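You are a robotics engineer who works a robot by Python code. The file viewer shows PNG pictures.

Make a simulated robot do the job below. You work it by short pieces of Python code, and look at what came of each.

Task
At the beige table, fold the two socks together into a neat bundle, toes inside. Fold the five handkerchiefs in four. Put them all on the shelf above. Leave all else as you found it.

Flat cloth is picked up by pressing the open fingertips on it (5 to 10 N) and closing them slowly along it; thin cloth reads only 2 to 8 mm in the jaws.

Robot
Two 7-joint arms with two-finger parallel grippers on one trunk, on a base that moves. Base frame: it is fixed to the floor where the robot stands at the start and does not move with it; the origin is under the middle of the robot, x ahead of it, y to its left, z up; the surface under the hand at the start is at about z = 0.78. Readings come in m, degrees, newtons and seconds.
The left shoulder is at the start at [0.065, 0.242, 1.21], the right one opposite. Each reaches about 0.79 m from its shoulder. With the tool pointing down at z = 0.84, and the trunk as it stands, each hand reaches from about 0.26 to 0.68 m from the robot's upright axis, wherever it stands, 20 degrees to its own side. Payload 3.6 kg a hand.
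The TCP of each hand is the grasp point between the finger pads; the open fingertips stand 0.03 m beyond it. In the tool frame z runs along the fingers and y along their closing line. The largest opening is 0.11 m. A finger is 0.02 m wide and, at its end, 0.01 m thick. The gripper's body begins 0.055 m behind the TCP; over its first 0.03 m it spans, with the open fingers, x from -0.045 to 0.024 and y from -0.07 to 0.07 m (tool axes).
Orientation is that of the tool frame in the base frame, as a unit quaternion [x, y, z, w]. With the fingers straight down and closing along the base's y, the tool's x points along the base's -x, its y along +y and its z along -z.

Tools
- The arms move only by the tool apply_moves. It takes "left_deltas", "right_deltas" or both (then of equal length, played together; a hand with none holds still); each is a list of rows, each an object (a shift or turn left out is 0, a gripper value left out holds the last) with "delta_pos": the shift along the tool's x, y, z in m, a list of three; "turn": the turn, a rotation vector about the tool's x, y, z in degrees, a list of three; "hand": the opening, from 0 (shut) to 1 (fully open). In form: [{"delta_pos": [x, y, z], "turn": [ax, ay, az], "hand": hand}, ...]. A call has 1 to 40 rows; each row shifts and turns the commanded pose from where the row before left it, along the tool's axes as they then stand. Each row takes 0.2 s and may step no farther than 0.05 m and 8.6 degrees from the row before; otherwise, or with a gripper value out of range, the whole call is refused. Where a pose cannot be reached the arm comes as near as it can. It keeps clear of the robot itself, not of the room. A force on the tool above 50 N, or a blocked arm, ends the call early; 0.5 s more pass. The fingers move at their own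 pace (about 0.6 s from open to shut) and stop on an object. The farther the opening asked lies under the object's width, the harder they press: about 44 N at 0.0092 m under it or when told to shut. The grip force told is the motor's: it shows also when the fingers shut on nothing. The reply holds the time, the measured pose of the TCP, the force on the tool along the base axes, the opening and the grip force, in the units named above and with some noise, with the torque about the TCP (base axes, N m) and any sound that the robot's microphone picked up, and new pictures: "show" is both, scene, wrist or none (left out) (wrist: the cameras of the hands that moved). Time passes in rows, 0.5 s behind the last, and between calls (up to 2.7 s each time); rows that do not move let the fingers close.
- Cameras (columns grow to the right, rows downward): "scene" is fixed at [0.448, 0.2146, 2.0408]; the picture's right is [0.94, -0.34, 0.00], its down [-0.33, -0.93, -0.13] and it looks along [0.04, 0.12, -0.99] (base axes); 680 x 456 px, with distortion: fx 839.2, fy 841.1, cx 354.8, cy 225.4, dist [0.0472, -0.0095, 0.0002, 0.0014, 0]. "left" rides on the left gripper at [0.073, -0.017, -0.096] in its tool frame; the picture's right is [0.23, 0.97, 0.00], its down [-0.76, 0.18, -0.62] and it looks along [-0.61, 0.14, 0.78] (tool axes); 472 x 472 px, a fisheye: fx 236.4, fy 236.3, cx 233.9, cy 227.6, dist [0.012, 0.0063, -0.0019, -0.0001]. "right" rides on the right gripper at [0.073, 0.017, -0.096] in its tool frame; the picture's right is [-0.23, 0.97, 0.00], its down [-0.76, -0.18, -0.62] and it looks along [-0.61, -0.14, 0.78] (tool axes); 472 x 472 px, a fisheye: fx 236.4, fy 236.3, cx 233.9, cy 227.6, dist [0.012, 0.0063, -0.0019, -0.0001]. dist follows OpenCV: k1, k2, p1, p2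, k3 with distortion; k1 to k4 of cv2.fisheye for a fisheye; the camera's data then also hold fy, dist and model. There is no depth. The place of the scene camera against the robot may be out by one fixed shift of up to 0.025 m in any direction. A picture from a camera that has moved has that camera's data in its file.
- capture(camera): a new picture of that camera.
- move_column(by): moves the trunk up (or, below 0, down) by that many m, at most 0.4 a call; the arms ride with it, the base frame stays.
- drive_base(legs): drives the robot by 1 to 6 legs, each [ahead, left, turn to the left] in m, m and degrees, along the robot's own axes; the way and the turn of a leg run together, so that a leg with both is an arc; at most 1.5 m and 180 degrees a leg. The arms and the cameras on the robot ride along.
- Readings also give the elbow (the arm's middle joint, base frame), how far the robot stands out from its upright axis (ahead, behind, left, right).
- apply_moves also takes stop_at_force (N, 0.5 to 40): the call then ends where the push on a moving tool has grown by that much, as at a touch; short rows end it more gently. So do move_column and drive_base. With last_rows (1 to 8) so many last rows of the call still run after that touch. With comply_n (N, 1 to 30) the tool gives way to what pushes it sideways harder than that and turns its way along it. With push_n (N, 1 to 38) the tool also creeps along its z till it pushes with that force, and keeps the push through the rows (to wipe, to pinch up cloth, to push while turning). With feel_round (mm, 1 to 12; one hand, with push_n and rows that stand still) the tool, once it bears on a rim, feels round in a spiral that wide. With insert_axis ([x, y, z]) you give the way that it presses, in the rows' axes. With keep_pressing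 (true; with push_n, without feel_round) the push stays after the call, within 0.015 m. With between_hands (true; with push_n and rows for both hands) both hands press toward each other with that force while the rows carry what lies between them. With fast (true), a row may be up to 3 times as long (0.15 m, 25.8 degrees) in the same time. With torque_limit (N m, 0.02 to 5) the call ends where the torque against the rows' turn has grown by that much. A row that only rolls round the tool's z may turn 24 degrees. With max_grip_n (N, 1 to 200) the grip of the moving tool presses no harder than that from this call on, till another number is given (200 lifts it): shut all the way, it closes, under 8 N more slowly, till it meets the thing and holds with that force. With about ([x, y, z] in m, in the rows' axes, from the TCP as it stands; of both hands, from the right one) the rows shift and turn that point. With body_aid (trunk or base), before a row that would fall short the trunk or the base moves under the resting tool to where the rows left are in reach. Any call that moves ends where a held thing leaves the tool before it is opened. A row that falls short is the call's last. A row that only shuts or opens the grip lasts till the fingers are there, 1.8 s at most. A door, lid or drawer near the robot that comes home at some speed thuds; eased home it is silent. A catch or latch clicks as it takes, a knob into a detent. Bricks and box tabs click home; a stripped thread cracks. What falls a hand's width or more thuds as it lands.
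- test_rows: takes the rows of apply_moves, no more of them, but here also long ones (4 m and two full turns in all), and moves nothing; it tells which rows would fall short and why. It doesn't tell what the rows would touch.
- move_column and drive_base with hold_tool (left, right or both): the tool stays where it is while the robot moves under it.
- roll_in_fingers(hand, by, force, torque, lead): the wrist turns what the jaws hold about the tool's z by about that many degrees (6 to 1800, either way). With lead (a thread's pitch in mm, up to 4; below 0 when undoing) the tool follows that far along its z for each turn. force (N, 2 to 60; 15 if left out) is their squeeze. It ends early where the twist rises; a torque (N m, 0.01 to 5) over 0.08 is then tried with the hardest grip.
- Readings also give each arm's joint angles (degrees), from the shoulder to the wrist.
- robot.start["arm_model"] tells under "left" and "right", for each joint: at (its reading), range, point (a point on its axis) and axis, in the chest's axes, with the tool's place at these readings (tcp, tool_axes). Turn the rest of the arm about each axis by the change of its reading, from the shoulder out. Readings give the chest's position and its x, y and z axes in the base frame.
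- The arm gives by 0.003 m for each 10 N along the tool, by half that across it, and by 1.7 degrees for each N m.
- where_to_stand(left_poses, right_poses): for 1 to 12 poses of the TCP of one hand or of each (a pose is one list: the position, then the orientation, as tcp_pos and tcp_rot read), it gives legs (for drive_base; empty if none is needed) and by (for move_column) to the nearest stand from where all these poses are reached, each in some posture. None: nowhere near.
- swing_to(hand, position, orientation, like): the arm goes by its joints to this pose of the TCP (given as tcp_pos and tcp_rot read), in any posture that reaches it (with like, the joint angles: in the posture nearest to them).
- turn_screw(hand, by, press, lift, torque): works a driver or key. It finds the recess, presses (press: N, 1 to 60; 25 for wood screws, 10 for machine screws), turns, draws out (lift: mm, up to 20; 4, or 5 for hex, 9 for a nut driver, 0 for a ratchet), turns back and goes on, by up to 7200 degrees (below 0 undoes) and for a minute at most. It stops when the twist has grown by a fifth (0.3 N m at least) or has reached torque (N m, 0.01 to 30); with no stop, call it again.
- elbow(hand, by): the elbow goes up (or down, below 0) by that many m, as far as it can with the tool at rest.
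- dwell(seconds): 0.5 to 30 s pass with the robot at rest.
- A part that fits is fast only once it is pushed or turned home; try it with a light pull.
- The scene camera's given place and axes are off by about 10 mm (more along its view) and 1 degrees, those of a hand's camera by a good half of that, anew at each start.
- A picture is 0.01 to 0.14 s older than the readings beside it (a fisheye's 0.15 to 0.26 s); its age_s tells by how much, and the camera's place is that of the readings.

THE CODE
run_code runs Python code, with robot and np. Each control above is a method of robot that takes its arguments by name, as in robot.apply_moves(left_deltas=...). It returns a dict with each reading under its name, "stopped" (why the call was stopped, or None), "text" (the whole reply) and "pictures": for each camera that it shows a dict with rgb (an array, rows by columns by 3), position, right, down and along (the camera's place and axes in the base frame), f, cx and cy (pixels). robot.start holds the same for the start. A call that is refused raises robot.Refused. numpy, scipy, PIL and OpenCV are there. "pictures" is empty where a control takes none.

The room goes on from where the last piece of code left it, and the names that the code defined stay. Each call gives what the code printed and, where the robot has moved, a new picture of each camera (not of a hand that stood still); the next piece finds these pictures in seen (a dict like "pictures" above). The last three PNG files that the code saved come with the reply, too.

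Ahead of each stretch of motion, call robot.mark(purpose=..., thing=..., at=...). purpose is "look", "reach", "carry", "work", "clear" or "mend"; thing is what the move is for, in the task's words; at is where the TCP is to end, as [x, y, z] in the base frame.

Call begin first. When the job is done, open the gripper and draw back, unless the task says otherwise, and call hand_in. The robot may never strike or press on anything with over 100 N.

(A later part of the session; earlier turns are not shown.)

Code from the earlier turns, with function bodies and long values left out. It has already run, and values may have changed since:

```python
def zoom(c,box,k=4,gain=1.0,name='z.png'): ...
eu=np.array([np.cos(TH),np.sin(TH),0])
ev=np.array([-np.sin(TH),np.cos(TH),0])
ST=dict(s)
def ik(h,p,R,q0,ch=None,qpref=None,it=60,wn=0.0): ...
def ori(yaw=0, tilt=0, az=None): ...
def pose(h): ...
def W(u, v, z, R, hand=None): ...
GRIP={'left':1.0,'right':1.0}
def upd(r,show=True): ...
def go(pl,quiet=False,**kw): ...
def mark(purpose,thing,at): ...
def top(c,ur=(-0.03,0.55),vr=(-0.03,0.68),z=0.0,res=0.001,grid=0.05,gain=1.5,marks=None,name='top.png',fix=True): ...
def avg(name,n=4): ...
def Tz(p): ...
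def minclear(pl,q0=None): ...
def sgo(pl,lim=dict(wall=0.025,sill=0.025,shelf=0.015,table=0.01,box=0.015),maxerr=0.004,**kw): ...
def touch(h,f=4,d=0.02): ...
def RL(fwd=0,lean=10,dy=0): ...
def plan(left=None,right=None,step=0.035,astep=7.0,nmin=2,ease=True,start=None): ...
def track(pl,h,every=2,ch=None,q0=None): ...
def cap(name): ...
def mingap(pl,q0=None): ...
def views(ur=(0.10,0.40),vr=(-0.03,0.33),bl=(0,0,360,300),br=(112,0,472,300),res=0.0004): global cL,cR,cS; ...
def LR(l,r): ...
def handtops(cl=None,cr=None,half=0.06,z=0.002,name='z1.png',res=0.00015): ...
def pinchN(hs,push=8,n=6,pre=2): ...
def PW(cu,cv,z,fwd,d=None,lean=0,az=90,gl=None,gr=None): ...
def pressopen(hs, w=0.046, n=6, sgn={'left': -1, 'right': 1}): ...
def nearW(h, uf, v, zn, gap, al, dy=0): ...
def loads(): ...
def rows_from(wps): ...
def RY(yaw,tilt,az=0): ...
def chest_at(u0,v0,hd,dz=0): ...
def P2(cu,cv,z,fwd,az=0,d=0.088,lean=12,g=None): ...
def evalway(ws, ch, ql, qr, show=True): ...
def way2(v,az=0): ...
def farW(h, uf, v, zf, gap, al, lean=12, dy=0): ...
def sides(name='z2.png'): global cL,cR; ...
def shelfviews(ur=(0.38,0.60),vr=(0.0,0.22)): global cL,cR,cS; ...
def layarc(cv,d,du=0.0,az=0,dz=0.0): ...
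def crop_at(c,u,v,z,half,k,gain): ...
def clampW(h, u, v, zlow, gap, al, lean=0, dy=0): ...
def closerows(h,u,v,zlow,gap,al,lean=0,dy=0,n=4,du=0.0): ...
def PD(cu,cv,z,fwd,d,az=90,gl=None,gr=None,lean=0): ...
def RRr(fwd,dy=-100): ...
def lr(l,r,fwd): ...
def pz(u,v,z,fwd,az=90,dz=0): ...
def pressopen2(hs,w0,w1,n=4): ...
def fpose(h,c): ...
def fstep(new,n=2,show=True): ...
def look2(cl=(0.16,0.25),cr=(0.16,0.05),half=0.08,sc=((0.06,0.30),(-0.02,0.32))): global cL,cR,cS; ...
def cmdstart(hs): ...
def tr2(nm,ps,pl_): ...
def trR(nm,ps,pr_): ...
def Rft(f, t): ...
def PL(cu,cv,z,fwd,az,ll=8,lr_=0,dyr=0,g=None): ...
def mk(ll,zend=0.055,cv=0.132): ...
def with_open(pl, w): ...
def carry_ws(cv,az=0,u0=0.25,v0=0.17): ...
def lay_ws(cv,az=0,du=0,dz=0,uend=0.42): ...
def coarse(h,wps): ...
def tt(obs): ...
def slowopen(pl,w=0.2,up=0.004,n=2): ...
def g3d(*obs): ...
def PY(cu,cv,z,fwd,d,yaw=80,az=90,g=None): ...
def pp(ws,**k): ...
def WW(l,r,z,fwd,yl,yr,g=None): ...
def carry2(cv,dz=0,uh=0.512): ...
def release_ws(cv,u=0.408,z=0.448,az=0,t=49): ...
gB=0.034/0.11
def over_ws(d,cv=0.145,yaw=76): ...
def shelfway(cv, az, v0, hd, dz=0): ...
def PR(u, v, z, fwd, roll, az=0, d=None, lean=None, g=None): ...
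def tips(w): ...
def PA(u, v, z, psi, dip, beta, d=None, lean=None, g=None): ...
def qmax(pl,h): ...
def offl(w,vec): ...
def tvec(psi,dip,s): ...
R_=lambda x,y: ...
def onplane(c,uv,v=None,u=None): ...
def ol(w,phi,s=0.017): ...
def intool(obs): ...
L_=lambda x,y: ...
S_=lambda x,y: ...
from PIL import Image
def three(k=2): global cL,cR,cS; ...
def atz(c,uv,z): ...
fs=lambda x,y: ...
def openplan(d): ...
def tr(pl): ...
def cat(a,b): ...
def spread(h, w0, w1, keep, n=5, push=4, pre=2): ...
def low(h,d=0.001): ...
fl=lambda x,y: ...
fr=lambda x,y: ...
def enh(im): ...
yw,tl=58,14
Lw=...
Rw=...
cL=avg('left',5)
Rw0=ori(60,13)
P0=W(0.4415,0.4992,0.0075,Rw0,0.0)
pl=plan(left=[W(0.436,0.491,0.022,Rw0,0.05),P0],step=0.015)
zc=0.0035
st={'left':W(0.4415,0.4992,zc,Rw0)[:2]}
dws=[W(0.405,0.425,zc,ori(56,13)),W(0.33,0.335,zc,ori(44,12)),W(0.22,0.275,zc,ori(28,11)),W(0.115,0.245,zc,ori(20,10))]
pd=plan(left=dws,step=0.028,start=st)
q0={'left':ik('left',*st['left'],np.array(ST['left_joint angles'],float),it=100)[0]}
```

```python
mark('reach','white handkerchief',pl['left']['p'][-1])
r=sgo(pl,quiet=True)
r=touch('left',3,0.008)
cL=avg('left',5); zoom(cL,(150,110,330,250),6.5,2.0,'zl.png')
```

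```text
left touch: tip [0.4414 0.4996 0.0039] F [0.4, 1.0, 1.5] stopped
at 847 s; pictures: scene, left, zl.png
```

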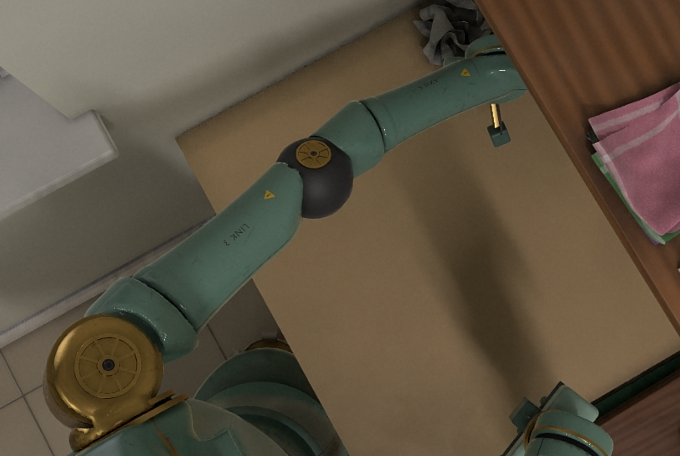

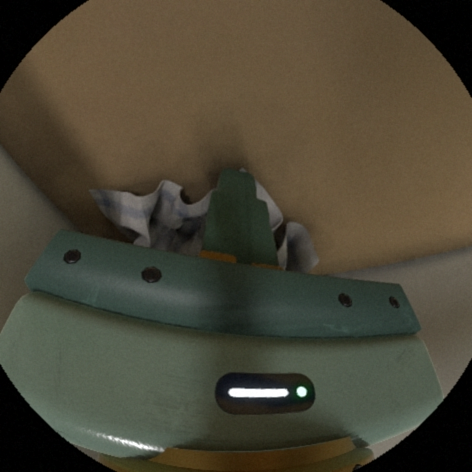

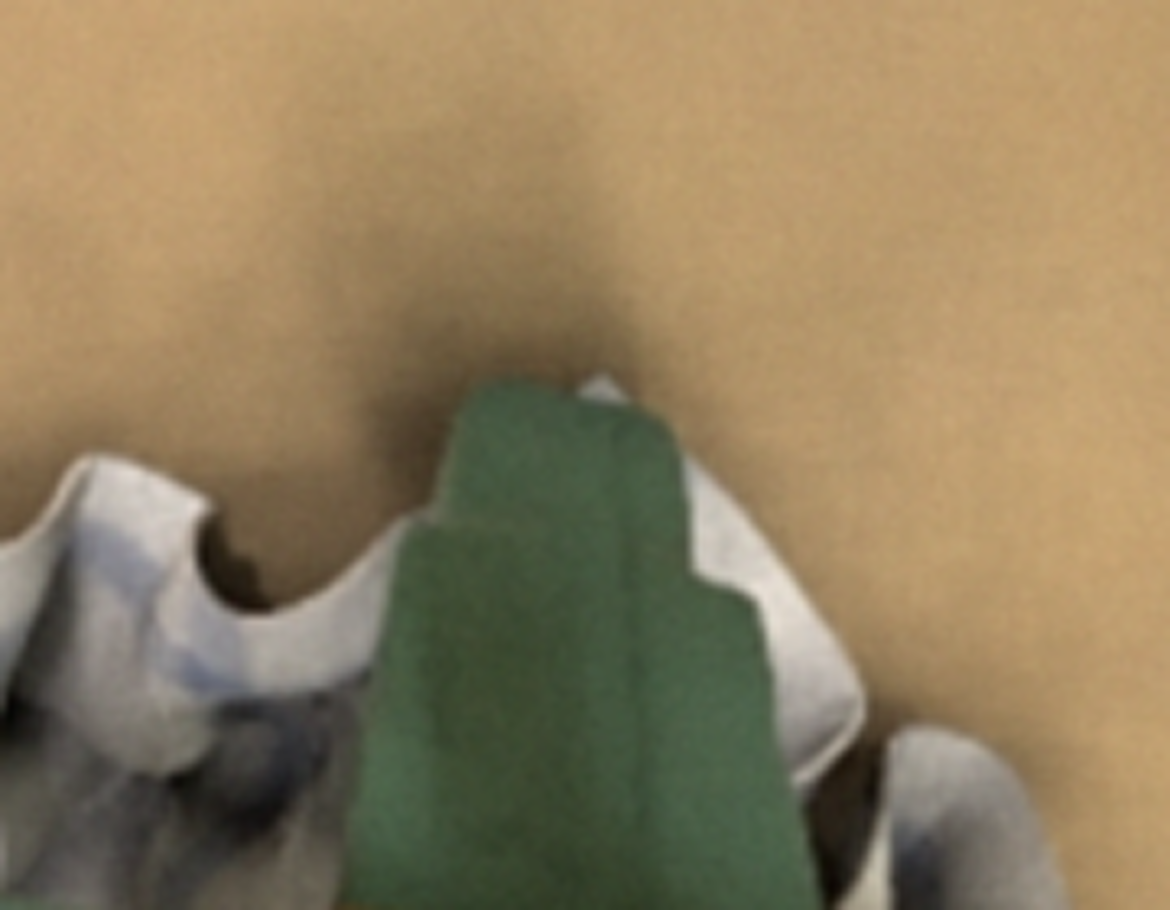

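```python
pd=plan(left=[W(0.405,0.425,0.0034,ori(56,12))],step=0.018)
mark('work','white handkerchief',pd['left']['p'][-1])
pd['left']['rows']=[{'delta_pos':[0,0,0.0003]}]+pd['left']['rows']
r=sgo(pd,push_n=5)
cL=avg('left',4); zoom(cL,(110,110,370,270),4.6,2.0,'zl.png'); cS=avg('scene',2); zoom(cS,(390,0,540,170),6,2,'zs.png')
```

```text
| left joints allow a turn about the tool's z of: [280.0, -60.0]
  | stops so far: 1
left tip [0.4073 0.4257 0.0038] w 0.0 F [1.0, 2.8, 13.2] elbowT [0.111 0.477 1.062] q [66, 30, -68, 57, 80, -92, 110]
right tip [0.2435 0.0497 0.1596] w 0.036 F [0.2, 0.1, 0.4] elbowT [ 0.151 -0.231  1.111] q [79, 22, -76, 107, 112, -122, 11]
at 849 s; pictures: scene, left, zl.png, zs.png
```

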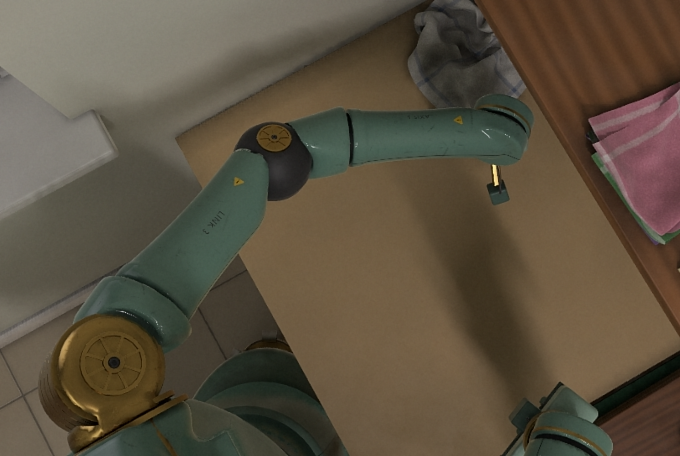

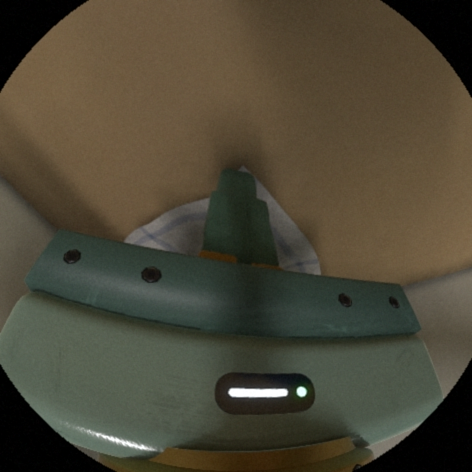

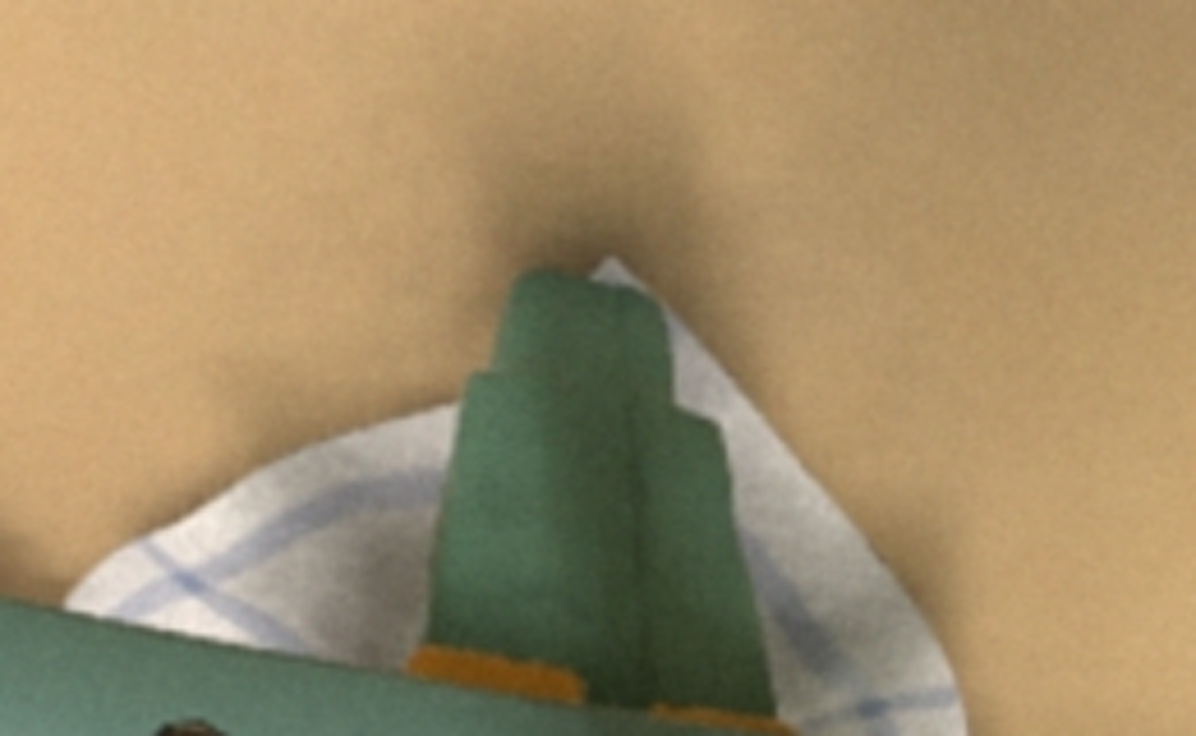

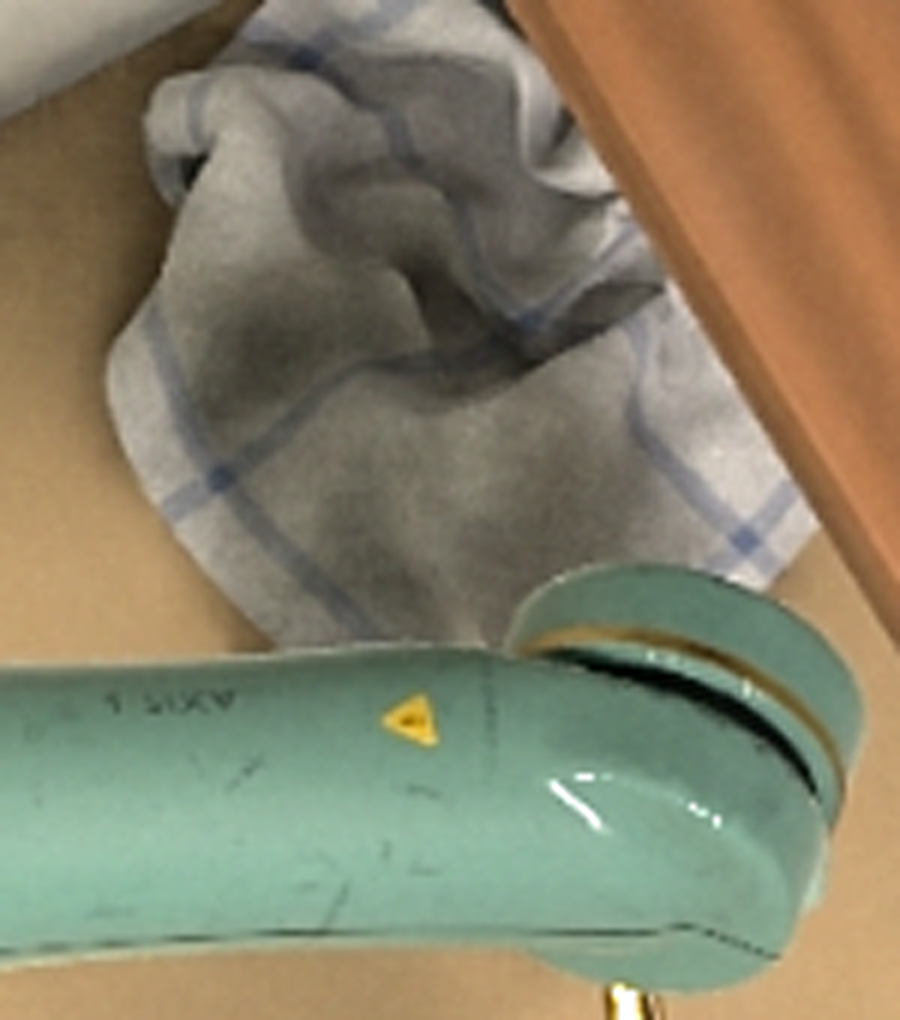

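```python
dws=[W(0.335,0.335,0.0052,ori(45,11)),W(0.225,0.27,0.0052,ori(29,10)),W(0.12,0.235,0.0052,ori(20,9))]
pd=plan(left=dws,step=0.024); print(minclear(pd),mingap(pd))
mark('work','white handkerchief',pd['left']['p'][-1])
r=sgo(pd,push_n=5)
cap('scene'); cL=avg('left',4); cS=avg('scene',4); cR=avg('right',3)
zoom(cL,(110,110,370,270),4.0,2.0,'zl.png'); top(cS,(0.06,0.50),(0.05,0.52),res=0.0005,grid=0.02,gain=2,fix=False)
```

```text
({'wall': (0.068, 'upper', 'left'), 'sill': (0.043, 'upper', 'left'), 'shelf': (0.129, 'fore', 'left'), 'box': (0.226, 'body', 'left'), 'table': (0.081, 'body', 'left')}, np.float64(0.00016205957643827885)) (0.105, 'fore', 'body')
  | left joints allow a turn about the tool's z of: [330.0, -30.0]
  | stops so far: 1
left tip [0.1211 0.236  0.0029] w 0.0 F [3.1, 1.1, 14.3] elbowT [0.048 0.512 1.01 ] q [51, 38, -85, 127, 77, -116, 144]
right tip [0.2439 0.05   0.1596] w 0.036 F [0.2, 0.3, 0.4] elbowT [ 0.151 -0.231  1.112] q [80, 22, -76, 107, 112, -123, 11]
at 853 s; pictures: scene, left, zl.png, top.png
```

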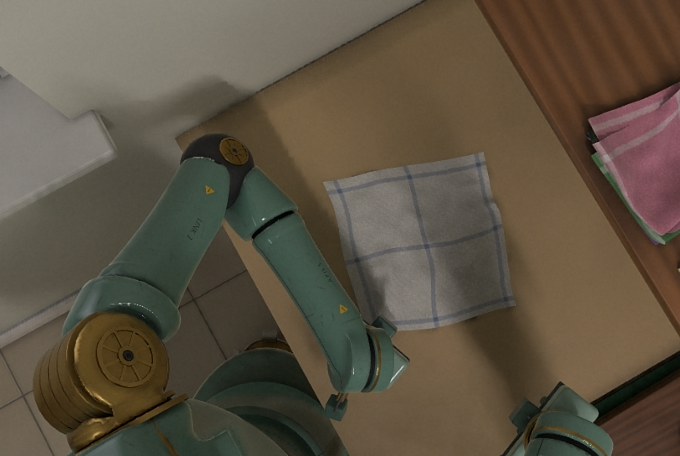

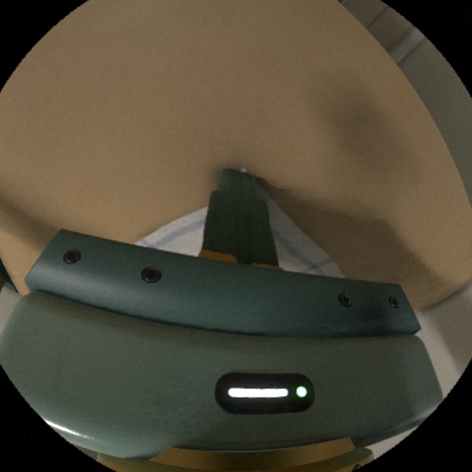

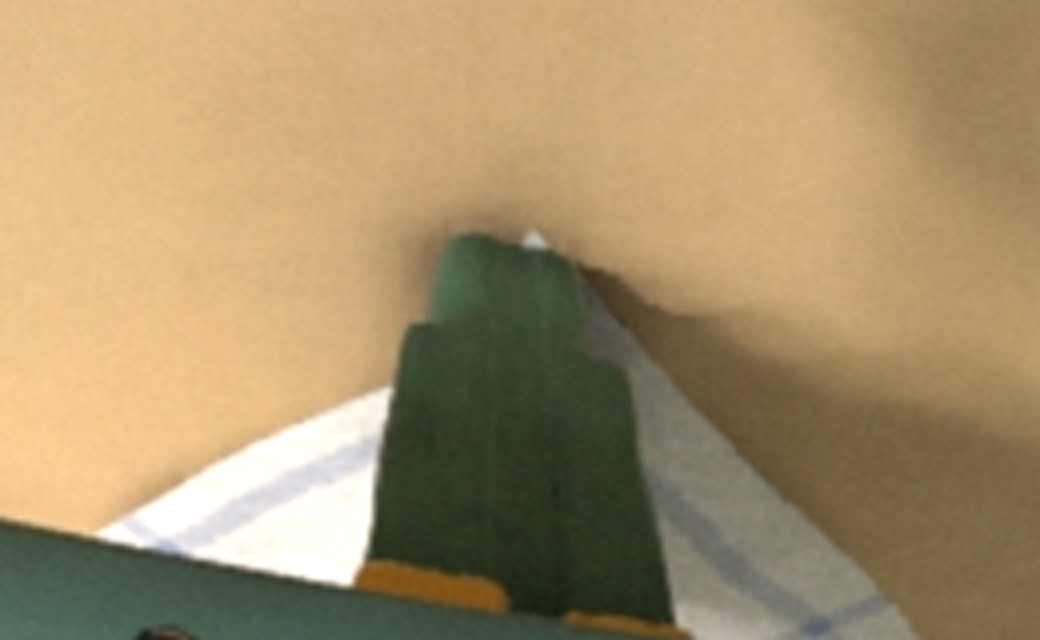

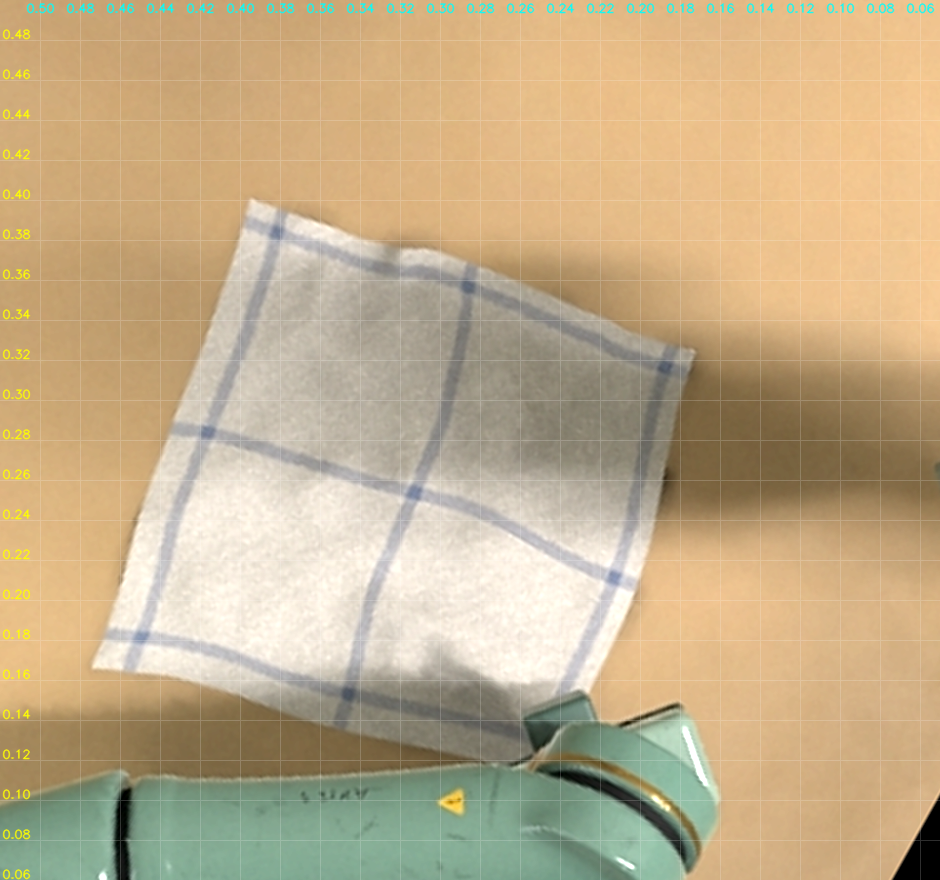

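```python
st={'left':low('left',0.0042),'right':pose('right')}
pl=plan(left=[W(0.122,0.238,0.014,ori(22,7),0.05),W(0.127,0.244,0.02,ori(30,2),gB)],right=[W(0.285,0.13,0.08,ori(116,5,60),gB),W(0.311,0.19,0.025,ori(120,2,60),gB)],step=0.03,start=st)
print(minclear(pl),mingap(pl),tr(pl)[:200]); track(pl,'right',every=len(pl['right']['rows']))
mark('reach','white handkerchief',pl['right']['p'][-1])
r=sgo(pl)
cL=avg('left',4); cR=avg('right',4); handtops((0.135,0.245),(0.305,0.19),half=0.06,res=0.00015)
```

```text
({'wall': (0.058, 'upper', 'left'), 'sill': (0.038, 'upper', 'left'), 'shelf': (0.079, 'fore', 'right'), 'box': (0.134, 'finger', 'right'), 'table': (0.078, 'body', 'left')}, np.float64(8.712683397805363e-05)) (0.027, 'body', 'body') every row is in reach
0 [  79.   22.  -76.  107.  112. -123.   11.] [ 0.151 -0.231  1.111] 0.548 0.535 0.0
9 [  68.  -13.  -72.   46.   85. -101.  -33.] [ 0.127 -0.041  1.062] 0.471 0.39 0.0
  | left joints allow a turn about the tool's z of: [320.0, -20.0]
  | right joints allow a turn about the tool's z of: [200.0, -140.0]
  | stops so far: 1
left tip [0.1247 0.2449 0.0172] w 0.034 F [0.0, 0.4, 0.2] elbowT [0.053 0.522 1.024] q [54, 40, -81, 125, 88, -114, 149]
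right tip [0.3114 0.1898 0.0243] w 0.036 F [-0.3, 0.0, 0.8] elbowT [ 0.129 -0.043  1.063] q [69, -13, -74, 46, 86, -101, -32]
at 856 s; pictures: scene, right, left, z1.png
```

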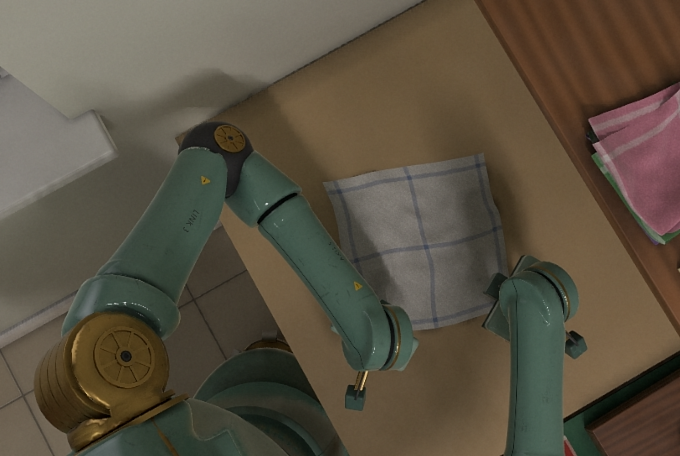

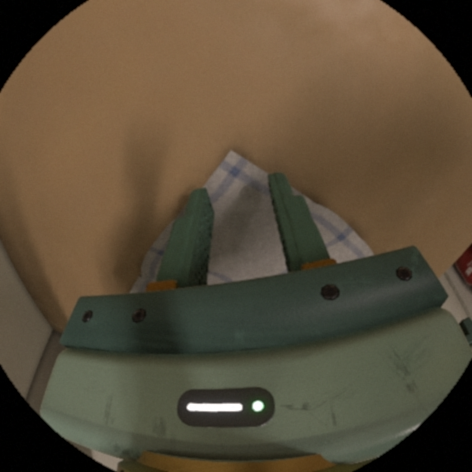

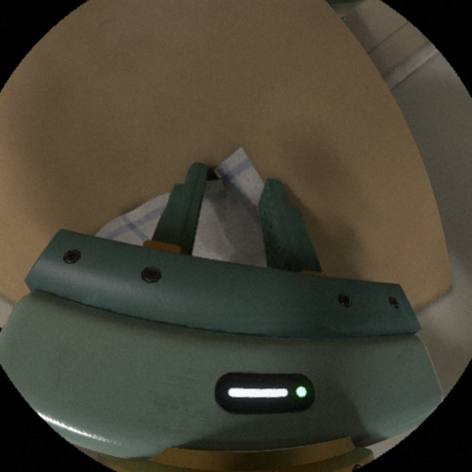

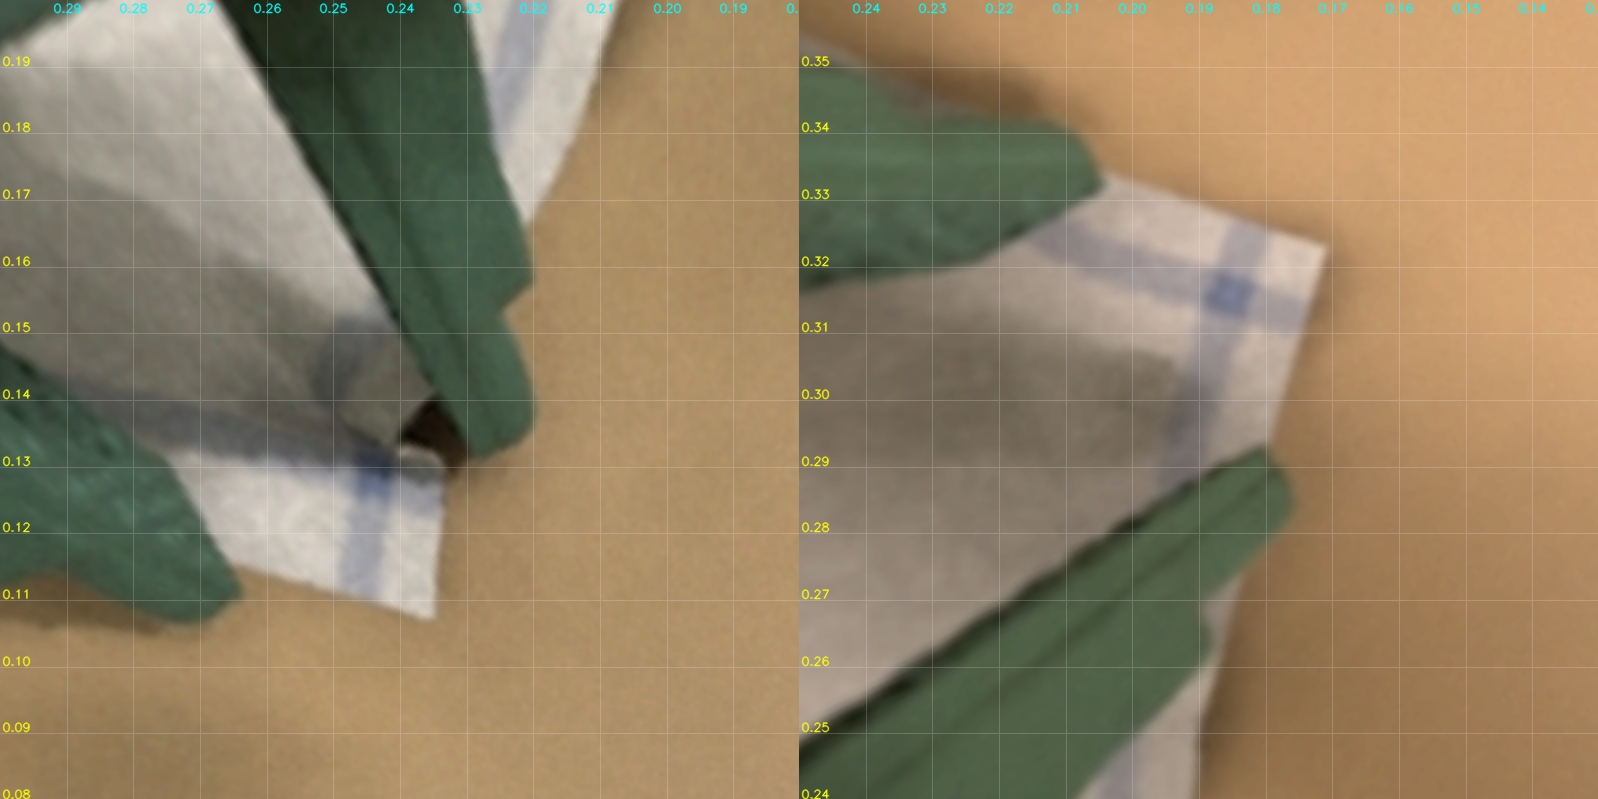

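```python
pl=plan(left=[W(0.118,0.245,0.012,ori(30,2),0.0),W(0.1165,0.2448,0.0022,ori(30,2),0.0)],right=[W(0.3114,0.1915,0.012,ori(119.5,2,119),gB),W(0.3114,0.192,0.0026,ori(119,2,119),gB)],step=0.007)
print(minclear(pl),mingap(pl))
mark('reach','white handkerchief',pl['right']['p'][-1])
r=sgo(pl)
n=6; Rr_=pose('right')[1]; sh=Rr_.T@(0.008/n*(np.cos(np.radians(29))*eu+np.sin(np.radians(29))*ev)); sh[2]=0.00005
rr=[{'delta_pos':[0,0,0.0008]} for _ in range(2)]+[{'delta_pos':[float(x) for x in sh],'hand':float(gB*(1-(i+1)/n))} for i in range(n)]+[{'hand':0.0}]
ll=[{'delta_pos':[0,0,0.0008]} for _ in range(2)]+[{'delta_pos':[0,0,0.00005]} for i in range(n)]+[{'delta_pos':[0,0,0]}]
r=upd(robot.apply_moves(left_deltas=ll,right_deltas=rr,push_n=8)); GRIP['right']=0.0
cap('scene'); cL=avg('left',4); cR=avg('right',4); cS=avg('scene',3)
Image.fromarray(np.hstack([zoom(cL,(130,130,330,270),4.4,2.2,None),zoom(cR,(140,130,340,270),4.4,1.8,None)])).save('z2.png')
top(cS,(0.06,0.44),(0.12,0.52),res=0.0005,grid=0.02,gain=2,fix=False)
```

```text
({'wall': (0.057, 'upper', 'left'), 'sill': (0.03, 'upper', 'left'), 'shelf': (0.117, 'fore', 'right'), 'box': (0.131, 'cam', 'right'), 'table': (0.084, 'body', 'left')}, np.float64(0.00018008964504124305)) (0.03, 'body', 'body')
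  | left joints allow a turn about the tool's z of: [320.0, -20.0]
  | right joints allow a turn about the tool's z of: [210.0, -130.0]
  | stops so far: 1
left tip [0.1163 0.2447 0.0033] w 0.0 F [0.4, 0.2, 0.2] elbowT [0.044 0.523 1.017] q [51, 40, -81, 125, 84, -112, 148]
right tip [0.3113 0.1922 0.0029] w 0.036 F [0.1, -0.3, 0.9] elbowT [ 0.121 -0.02   1.065] q [68, -18, -73, 35, 84, -96, -39]
  | left joints allow a turn about the tool's z of: [320.0, -20.0]
  | right joints allow a turn about the tool's z of: [210.0, -120.0]
  | stops so far: 1
left tip [0.1168 0.2441 0.002 ] w 0.0 F [-1.3, 1.3, 9.6] elbowT [0.044 0.522 1.016] q [51, 40, -81, 124, 83, -112, 147]
right tip [0.3175 0.1971 0.0006] w 0.0019 F [-0.8, 0.0, 5.4] elbowT [0.115 0.003 1.076] q [70, -22, -72, 26, 83, -93, -44]
at 860 s; pictures: scene, right, left, z2.png, top.png
```

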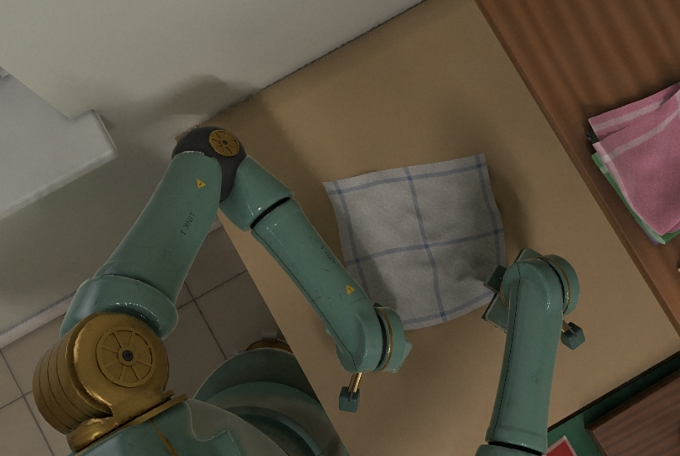

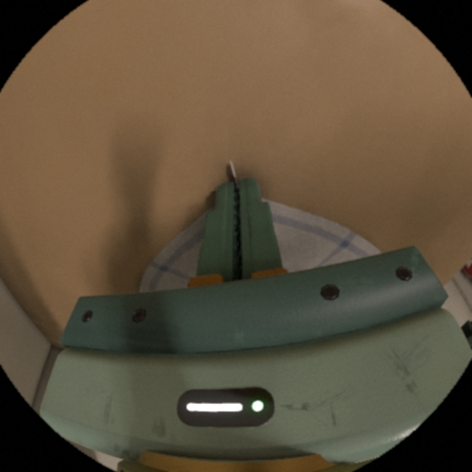

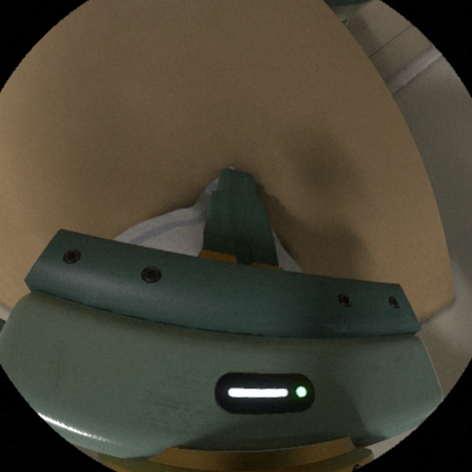

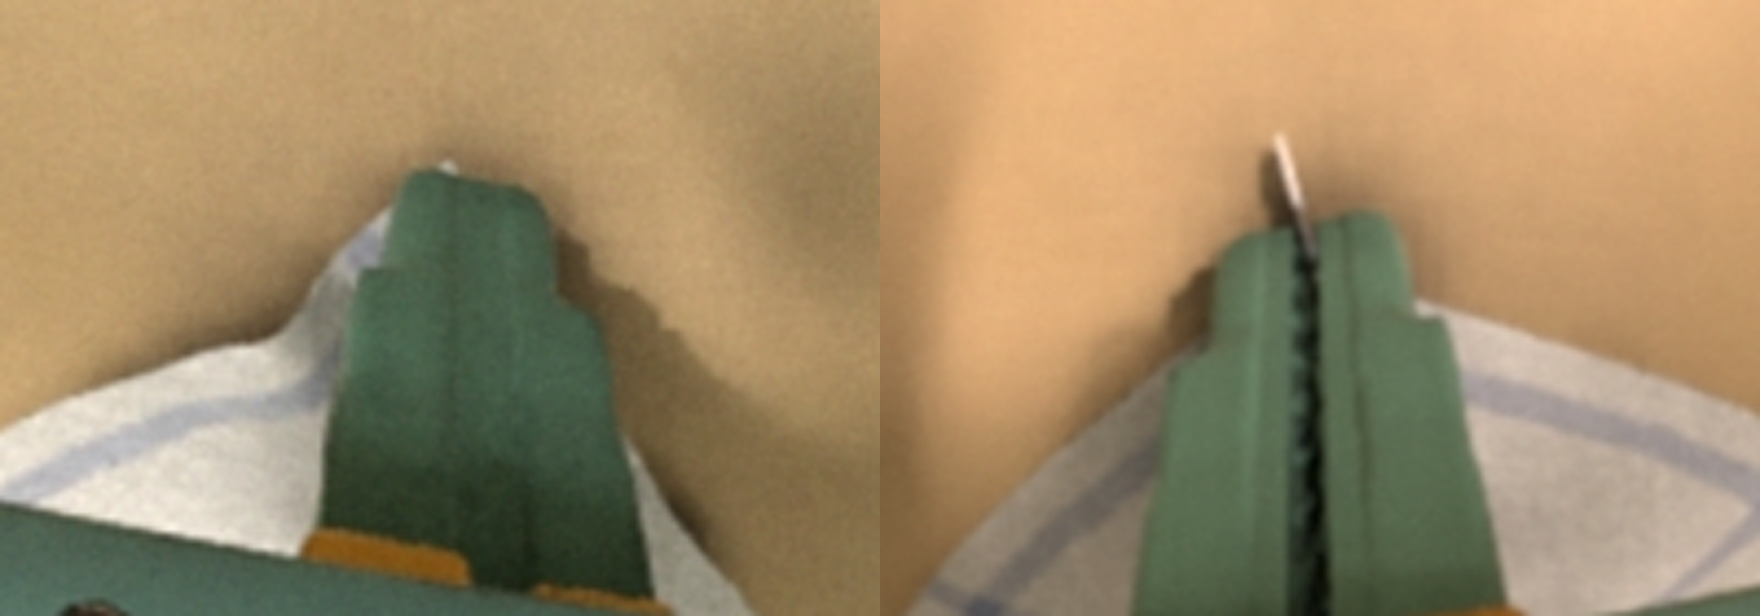

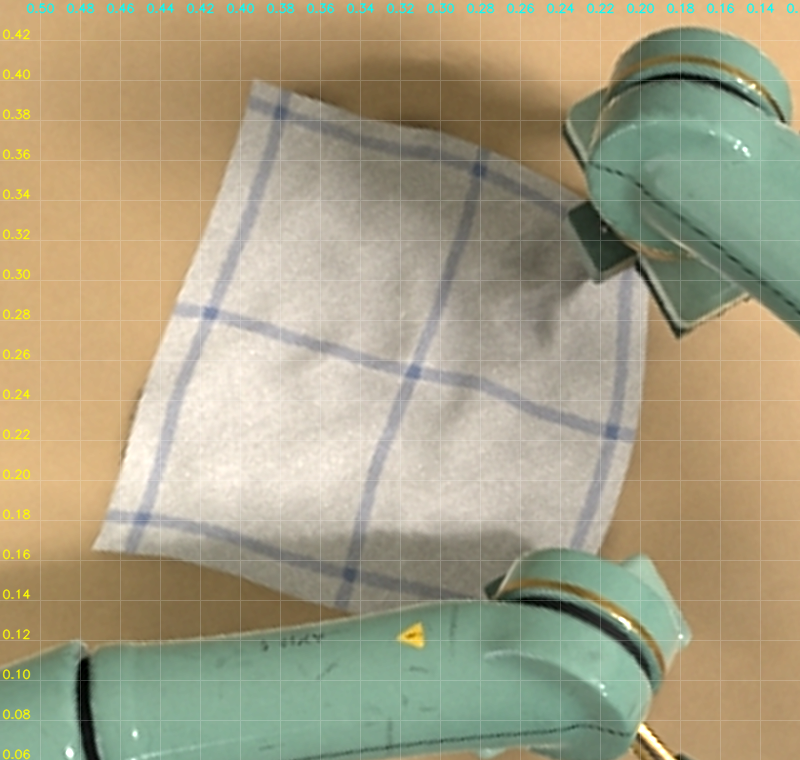

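```python
st={'left':low('left',0.0028),'right':low('right',0.0016)}
Rl_=ori(31,2); Rr_=ori(119,2,119)
pa=plan(left=[W(0.1105,0.2457,-0.0003,Rl_)],right=[W(0.3175,0.1971,0.002,Rr_)],step=0.003,start=st)
st2={h:(pa[h]['p'][-1],pa[h]['R'][-1]) for h in pa}
pb=plan(left=[W(0.1112,0.246,0.012,Rl_,0.03),W(0.1215,0.2475,0.016,ori(31,2),gB)],right=[W(0.316,0.197,0.005,Rr_),W(0.309,0.198,0.006,Rr_)],step=0.007,start=st2)
pl=cat(pa,pb); print(minclear(pl),mingap(pl),len(pl['left']['rows']))
mark('work','white handkerchief',pl['left']['p'][-1])
r=sgo(pl,lim=dict(wall=0.025,sill=0.02,shelf=0.015,table=0.01,box=0.015))
cL=avg('left',4); top(cL,(0.08,0.20),(0.19,0.31),z=0.001,res=0.00015,grid=0.01,gain=2.2,name='z1.png',fix=False)
```

```text
({'wall': (0.055, 'upper', 'left'), 'sill': (0.026, 'upper', 'left'), 'shelf': (0.131, 'fore', 'right'), 'box': (0.127, 'cam', 'right'), 'table': (0.079, 'body', 'right')}, np.float64(0.010159283954061819)) (0.033, 'body', 'body') 9
left n 9 err 0.0001 q [  53.   41.  -81.  125.   87. -113.  149.] elbowT [0.048 0.525 1.024] {'wall': (0.055, 'upper'), 'sill': (0.026, 'upper'), 'shelf': (0.249, 'fore'), 'box': (0.253, 'body'), 'table': (0.081, 'body')}
right n 9 err 0.0102 q [ 70. -18. -76.  34.  87. -95. -39.] elbowT [ 0.12  -0.015  1.071] {'wall': (0.383, 'body'), 'sill': (0.466, 'body'), 'shelf': (0.131, 'fore'), 'box': (0.127, 'cam'), 'table': (0.079, 'body')}
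Traceback (most recent call last):
  File "code427", line 8, in <module>
    r=sgo(pl,lim=dict(wall=0.025,sill=0.02,shelf=0.015,table=0.01,box=0.015))
  File "code29", line 16, in sgo
    sim(pl); raise RuntimeError('not run: %s err %.4f'%(bad,err))
             ^^^^^^^^^^^^^^^^^^^^^^^^^^^^^^^^^^^^^^^^^^^^^^^^^^^^
RuntimeError: not run: {} err 0.0102
at 860 s; pictures: none, as the robot has not moved
```

```python
t_=tr(pl); print(t_[:300]); track(pl,'right',every=1)
if t_.startswith('every row'):
    mark('work','white handkerchief',pl['left']['p'][-1])
    r=go(pl)
    cL=avg('left',4); top(cL,(0.08,0.20),(0.19,0.31),z=0.001,res=0.00015,grid=0.01,gain=2.2,name='z1.png',fix=False)
```

```text
every row is in reach
0 [ 70. -22. -74.  23.  85. -91. -46.] [0.114 0.003 1.078] 0.48 0.391 0.0087
1 [ 71. -22. -75.  24.  86. -91. -46.] [0.115 0.003 1.079] 0.478 0.389 0.0068
2 [ 71. -22. -75.  24.  86. -91. -45.] [0.115 0.003 1.079] 0.475 0.386 0.0033
3 [ 71. -22. -75.  25.  86. -92. -45.] [0.115 0.003 1.08 ] 0.473 0.384 0.0002
4 [ 71. -22. -75.  25.  86. -92. -45.] [0.115 0.003 1.08 ] 0.472 0.384 0.0
5 [ 71. -22. -75.  25.  86. -92. -44.] [0.115 0.002 1.079] 0.472 0.384 0.0
6 [ 71. -21. -75.  27.  87. -93. -43.] [ 1.170e-01 -1.000e-03  1.078e+00] 0.472 0.384 0.0001
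7 [ 71. -20. -75.  29.  87. -93. -42.] [ 0.118 -0.005  1.076] 0.471 0.384 0.0001
8 [ 70. -19. -76.  32.  87. -95. -40.] [ 0.119 -0.012  1.072] 0.468 0.383 0.0001
9 [ 70. -18. -76.  34.  87. -95. -39.] [ 0.12  -0.015  1.071] 0.466 0.383 0.0
  | left joints allow a turn about the tool's z of: [320.0, -20.0]
  | right joints allow a turn about the tool's z of: [210.0, -130.0]
  | stops so far: 1
left tip [0.1213 0.2476 0.0159] w 0.0339 F [0.4, 0.0, -0.2] elbowT [0.049 0.525 1.024] q [53, 41, -81, 126, 87, -114, 150]
right tip [0.3102 0.1968 0.0053] w 0.0019 F [0.4, 0.2, 0.5] elbowT [ 0.119 -0.016  1.066] q [68, -18, -73, 35, 84, -97, -38]
at 863 s; pictures: scene, right, left, z1.png
```

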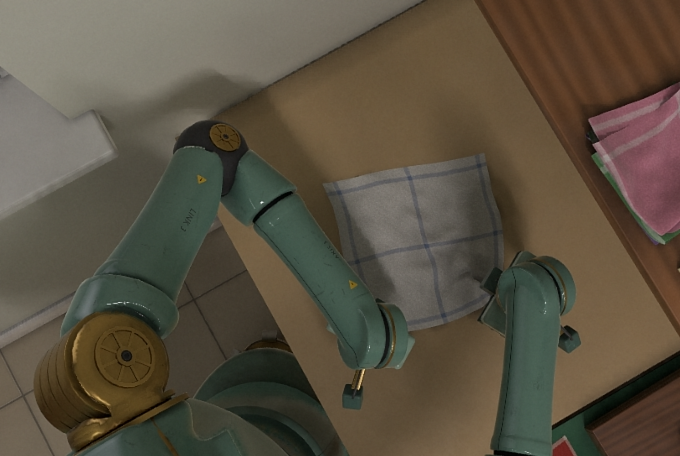

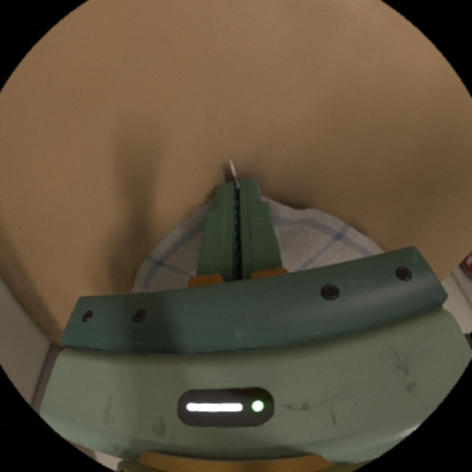

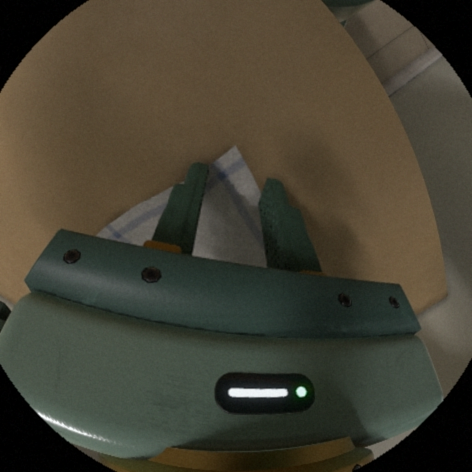

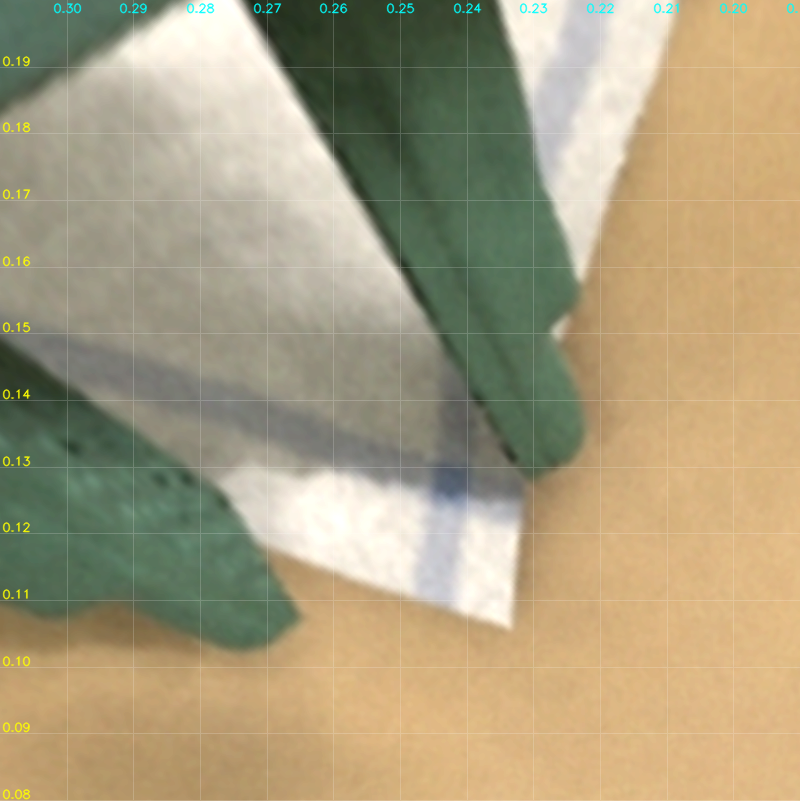

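```python
pl=plan(left=[W(0.1262,0.2457,0.0036,ori(32,2),gB)],right=[W(0.303,0.197,0.009,ori(119,2,119))],step=0.007)
print(minclear(pl),mingap(pl))
mark('reach','white handkerchief',pl['left']['p'][-1])
r=sgo(pl,quiet=True); r=pinchN(['left'])
sides()
DG=0.197
st={'left':low('left',0.0024),'right':pose('right')}
tl_,tr_=Tz(pose('left')[0]),Tz(pose('right')[0]); c=(tl_+tr_)/2; az0=np.degrees(np.arctan2(*(tl_-tr_)[1::-1])); print(c,az0,np.linalg.norm((tl_-tr_)[:2]))
up=[PY(c[0]-0.002,c[1]-0.008,0.045,0,0.19,50,az0-7),PY(0.185,0.168,0.13,-5,DG,64,120),PY(0.12,0.147,0.226,-20,DG,74,96)]
pl=pp(up+over_ws(DG)[:-1]+[PY(0.325,0.145,0.058,3,DG,76)],step=0.035,start=st); print(minclear(pl),mingap(pl),len(pl['left']['rows']),tr(pl)[:300])
tp={h:np.array([Tz(p+0.03*R[:,2]) for p,R in zip(pl[h]['p'],pl[h]['R'])]) for h in pl}
print(np.linalg.norm(tp['left']-tp['right'],axis=1).round(3))
```

```text
({'wall': (0.055, 'upper', 'left'), 'sill': (0.032, 'upper', 'left'), 'shelf': (0.131, 'fore', 'right'), 'box': (0.137, 'cam', 'right'), 'table': (0.085, 'body', 'left')}, np.float64(5.764761222848309e-05)) (0.021, 'body', 'body')
left pinch: w 0.0016 grip 43.5 tip [0.1266 0.2457 0.0022] F [-0.3, 0.5, 7.5] None
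took 7.6
[0.21427628 0.22090156 0.0354    ] 164.67245984834383 0.18375445572828983
({'wall': (0.04, 'upper', 'left'), 'sill': (0.032, 'upper', 'left'), 'shelf': (0.073, 'fore', 'right'), 'box': (0.056, 'finger', 'right'), 'table': (0.081, 'body', 'left')}, np.float64(0.0006685057499497655)) (0.021, 'body', 'body') 34 every row is in reach
[0.182 0.184 0.187 0.19  0.192 0.193 0.193 0.193 0.194 0.195 0.197 0.198
 0.198 0.198 0.198 0.198 0.197 0.197 0.197 0.197 0.197 0.197 0.197 0.197
 0.197 0.197 0.197 0.197 0.197 0.197 0.197 0.197 0.197 0.197 0.197]
at 871 s; pictures: scene, right, left, z2.png
```

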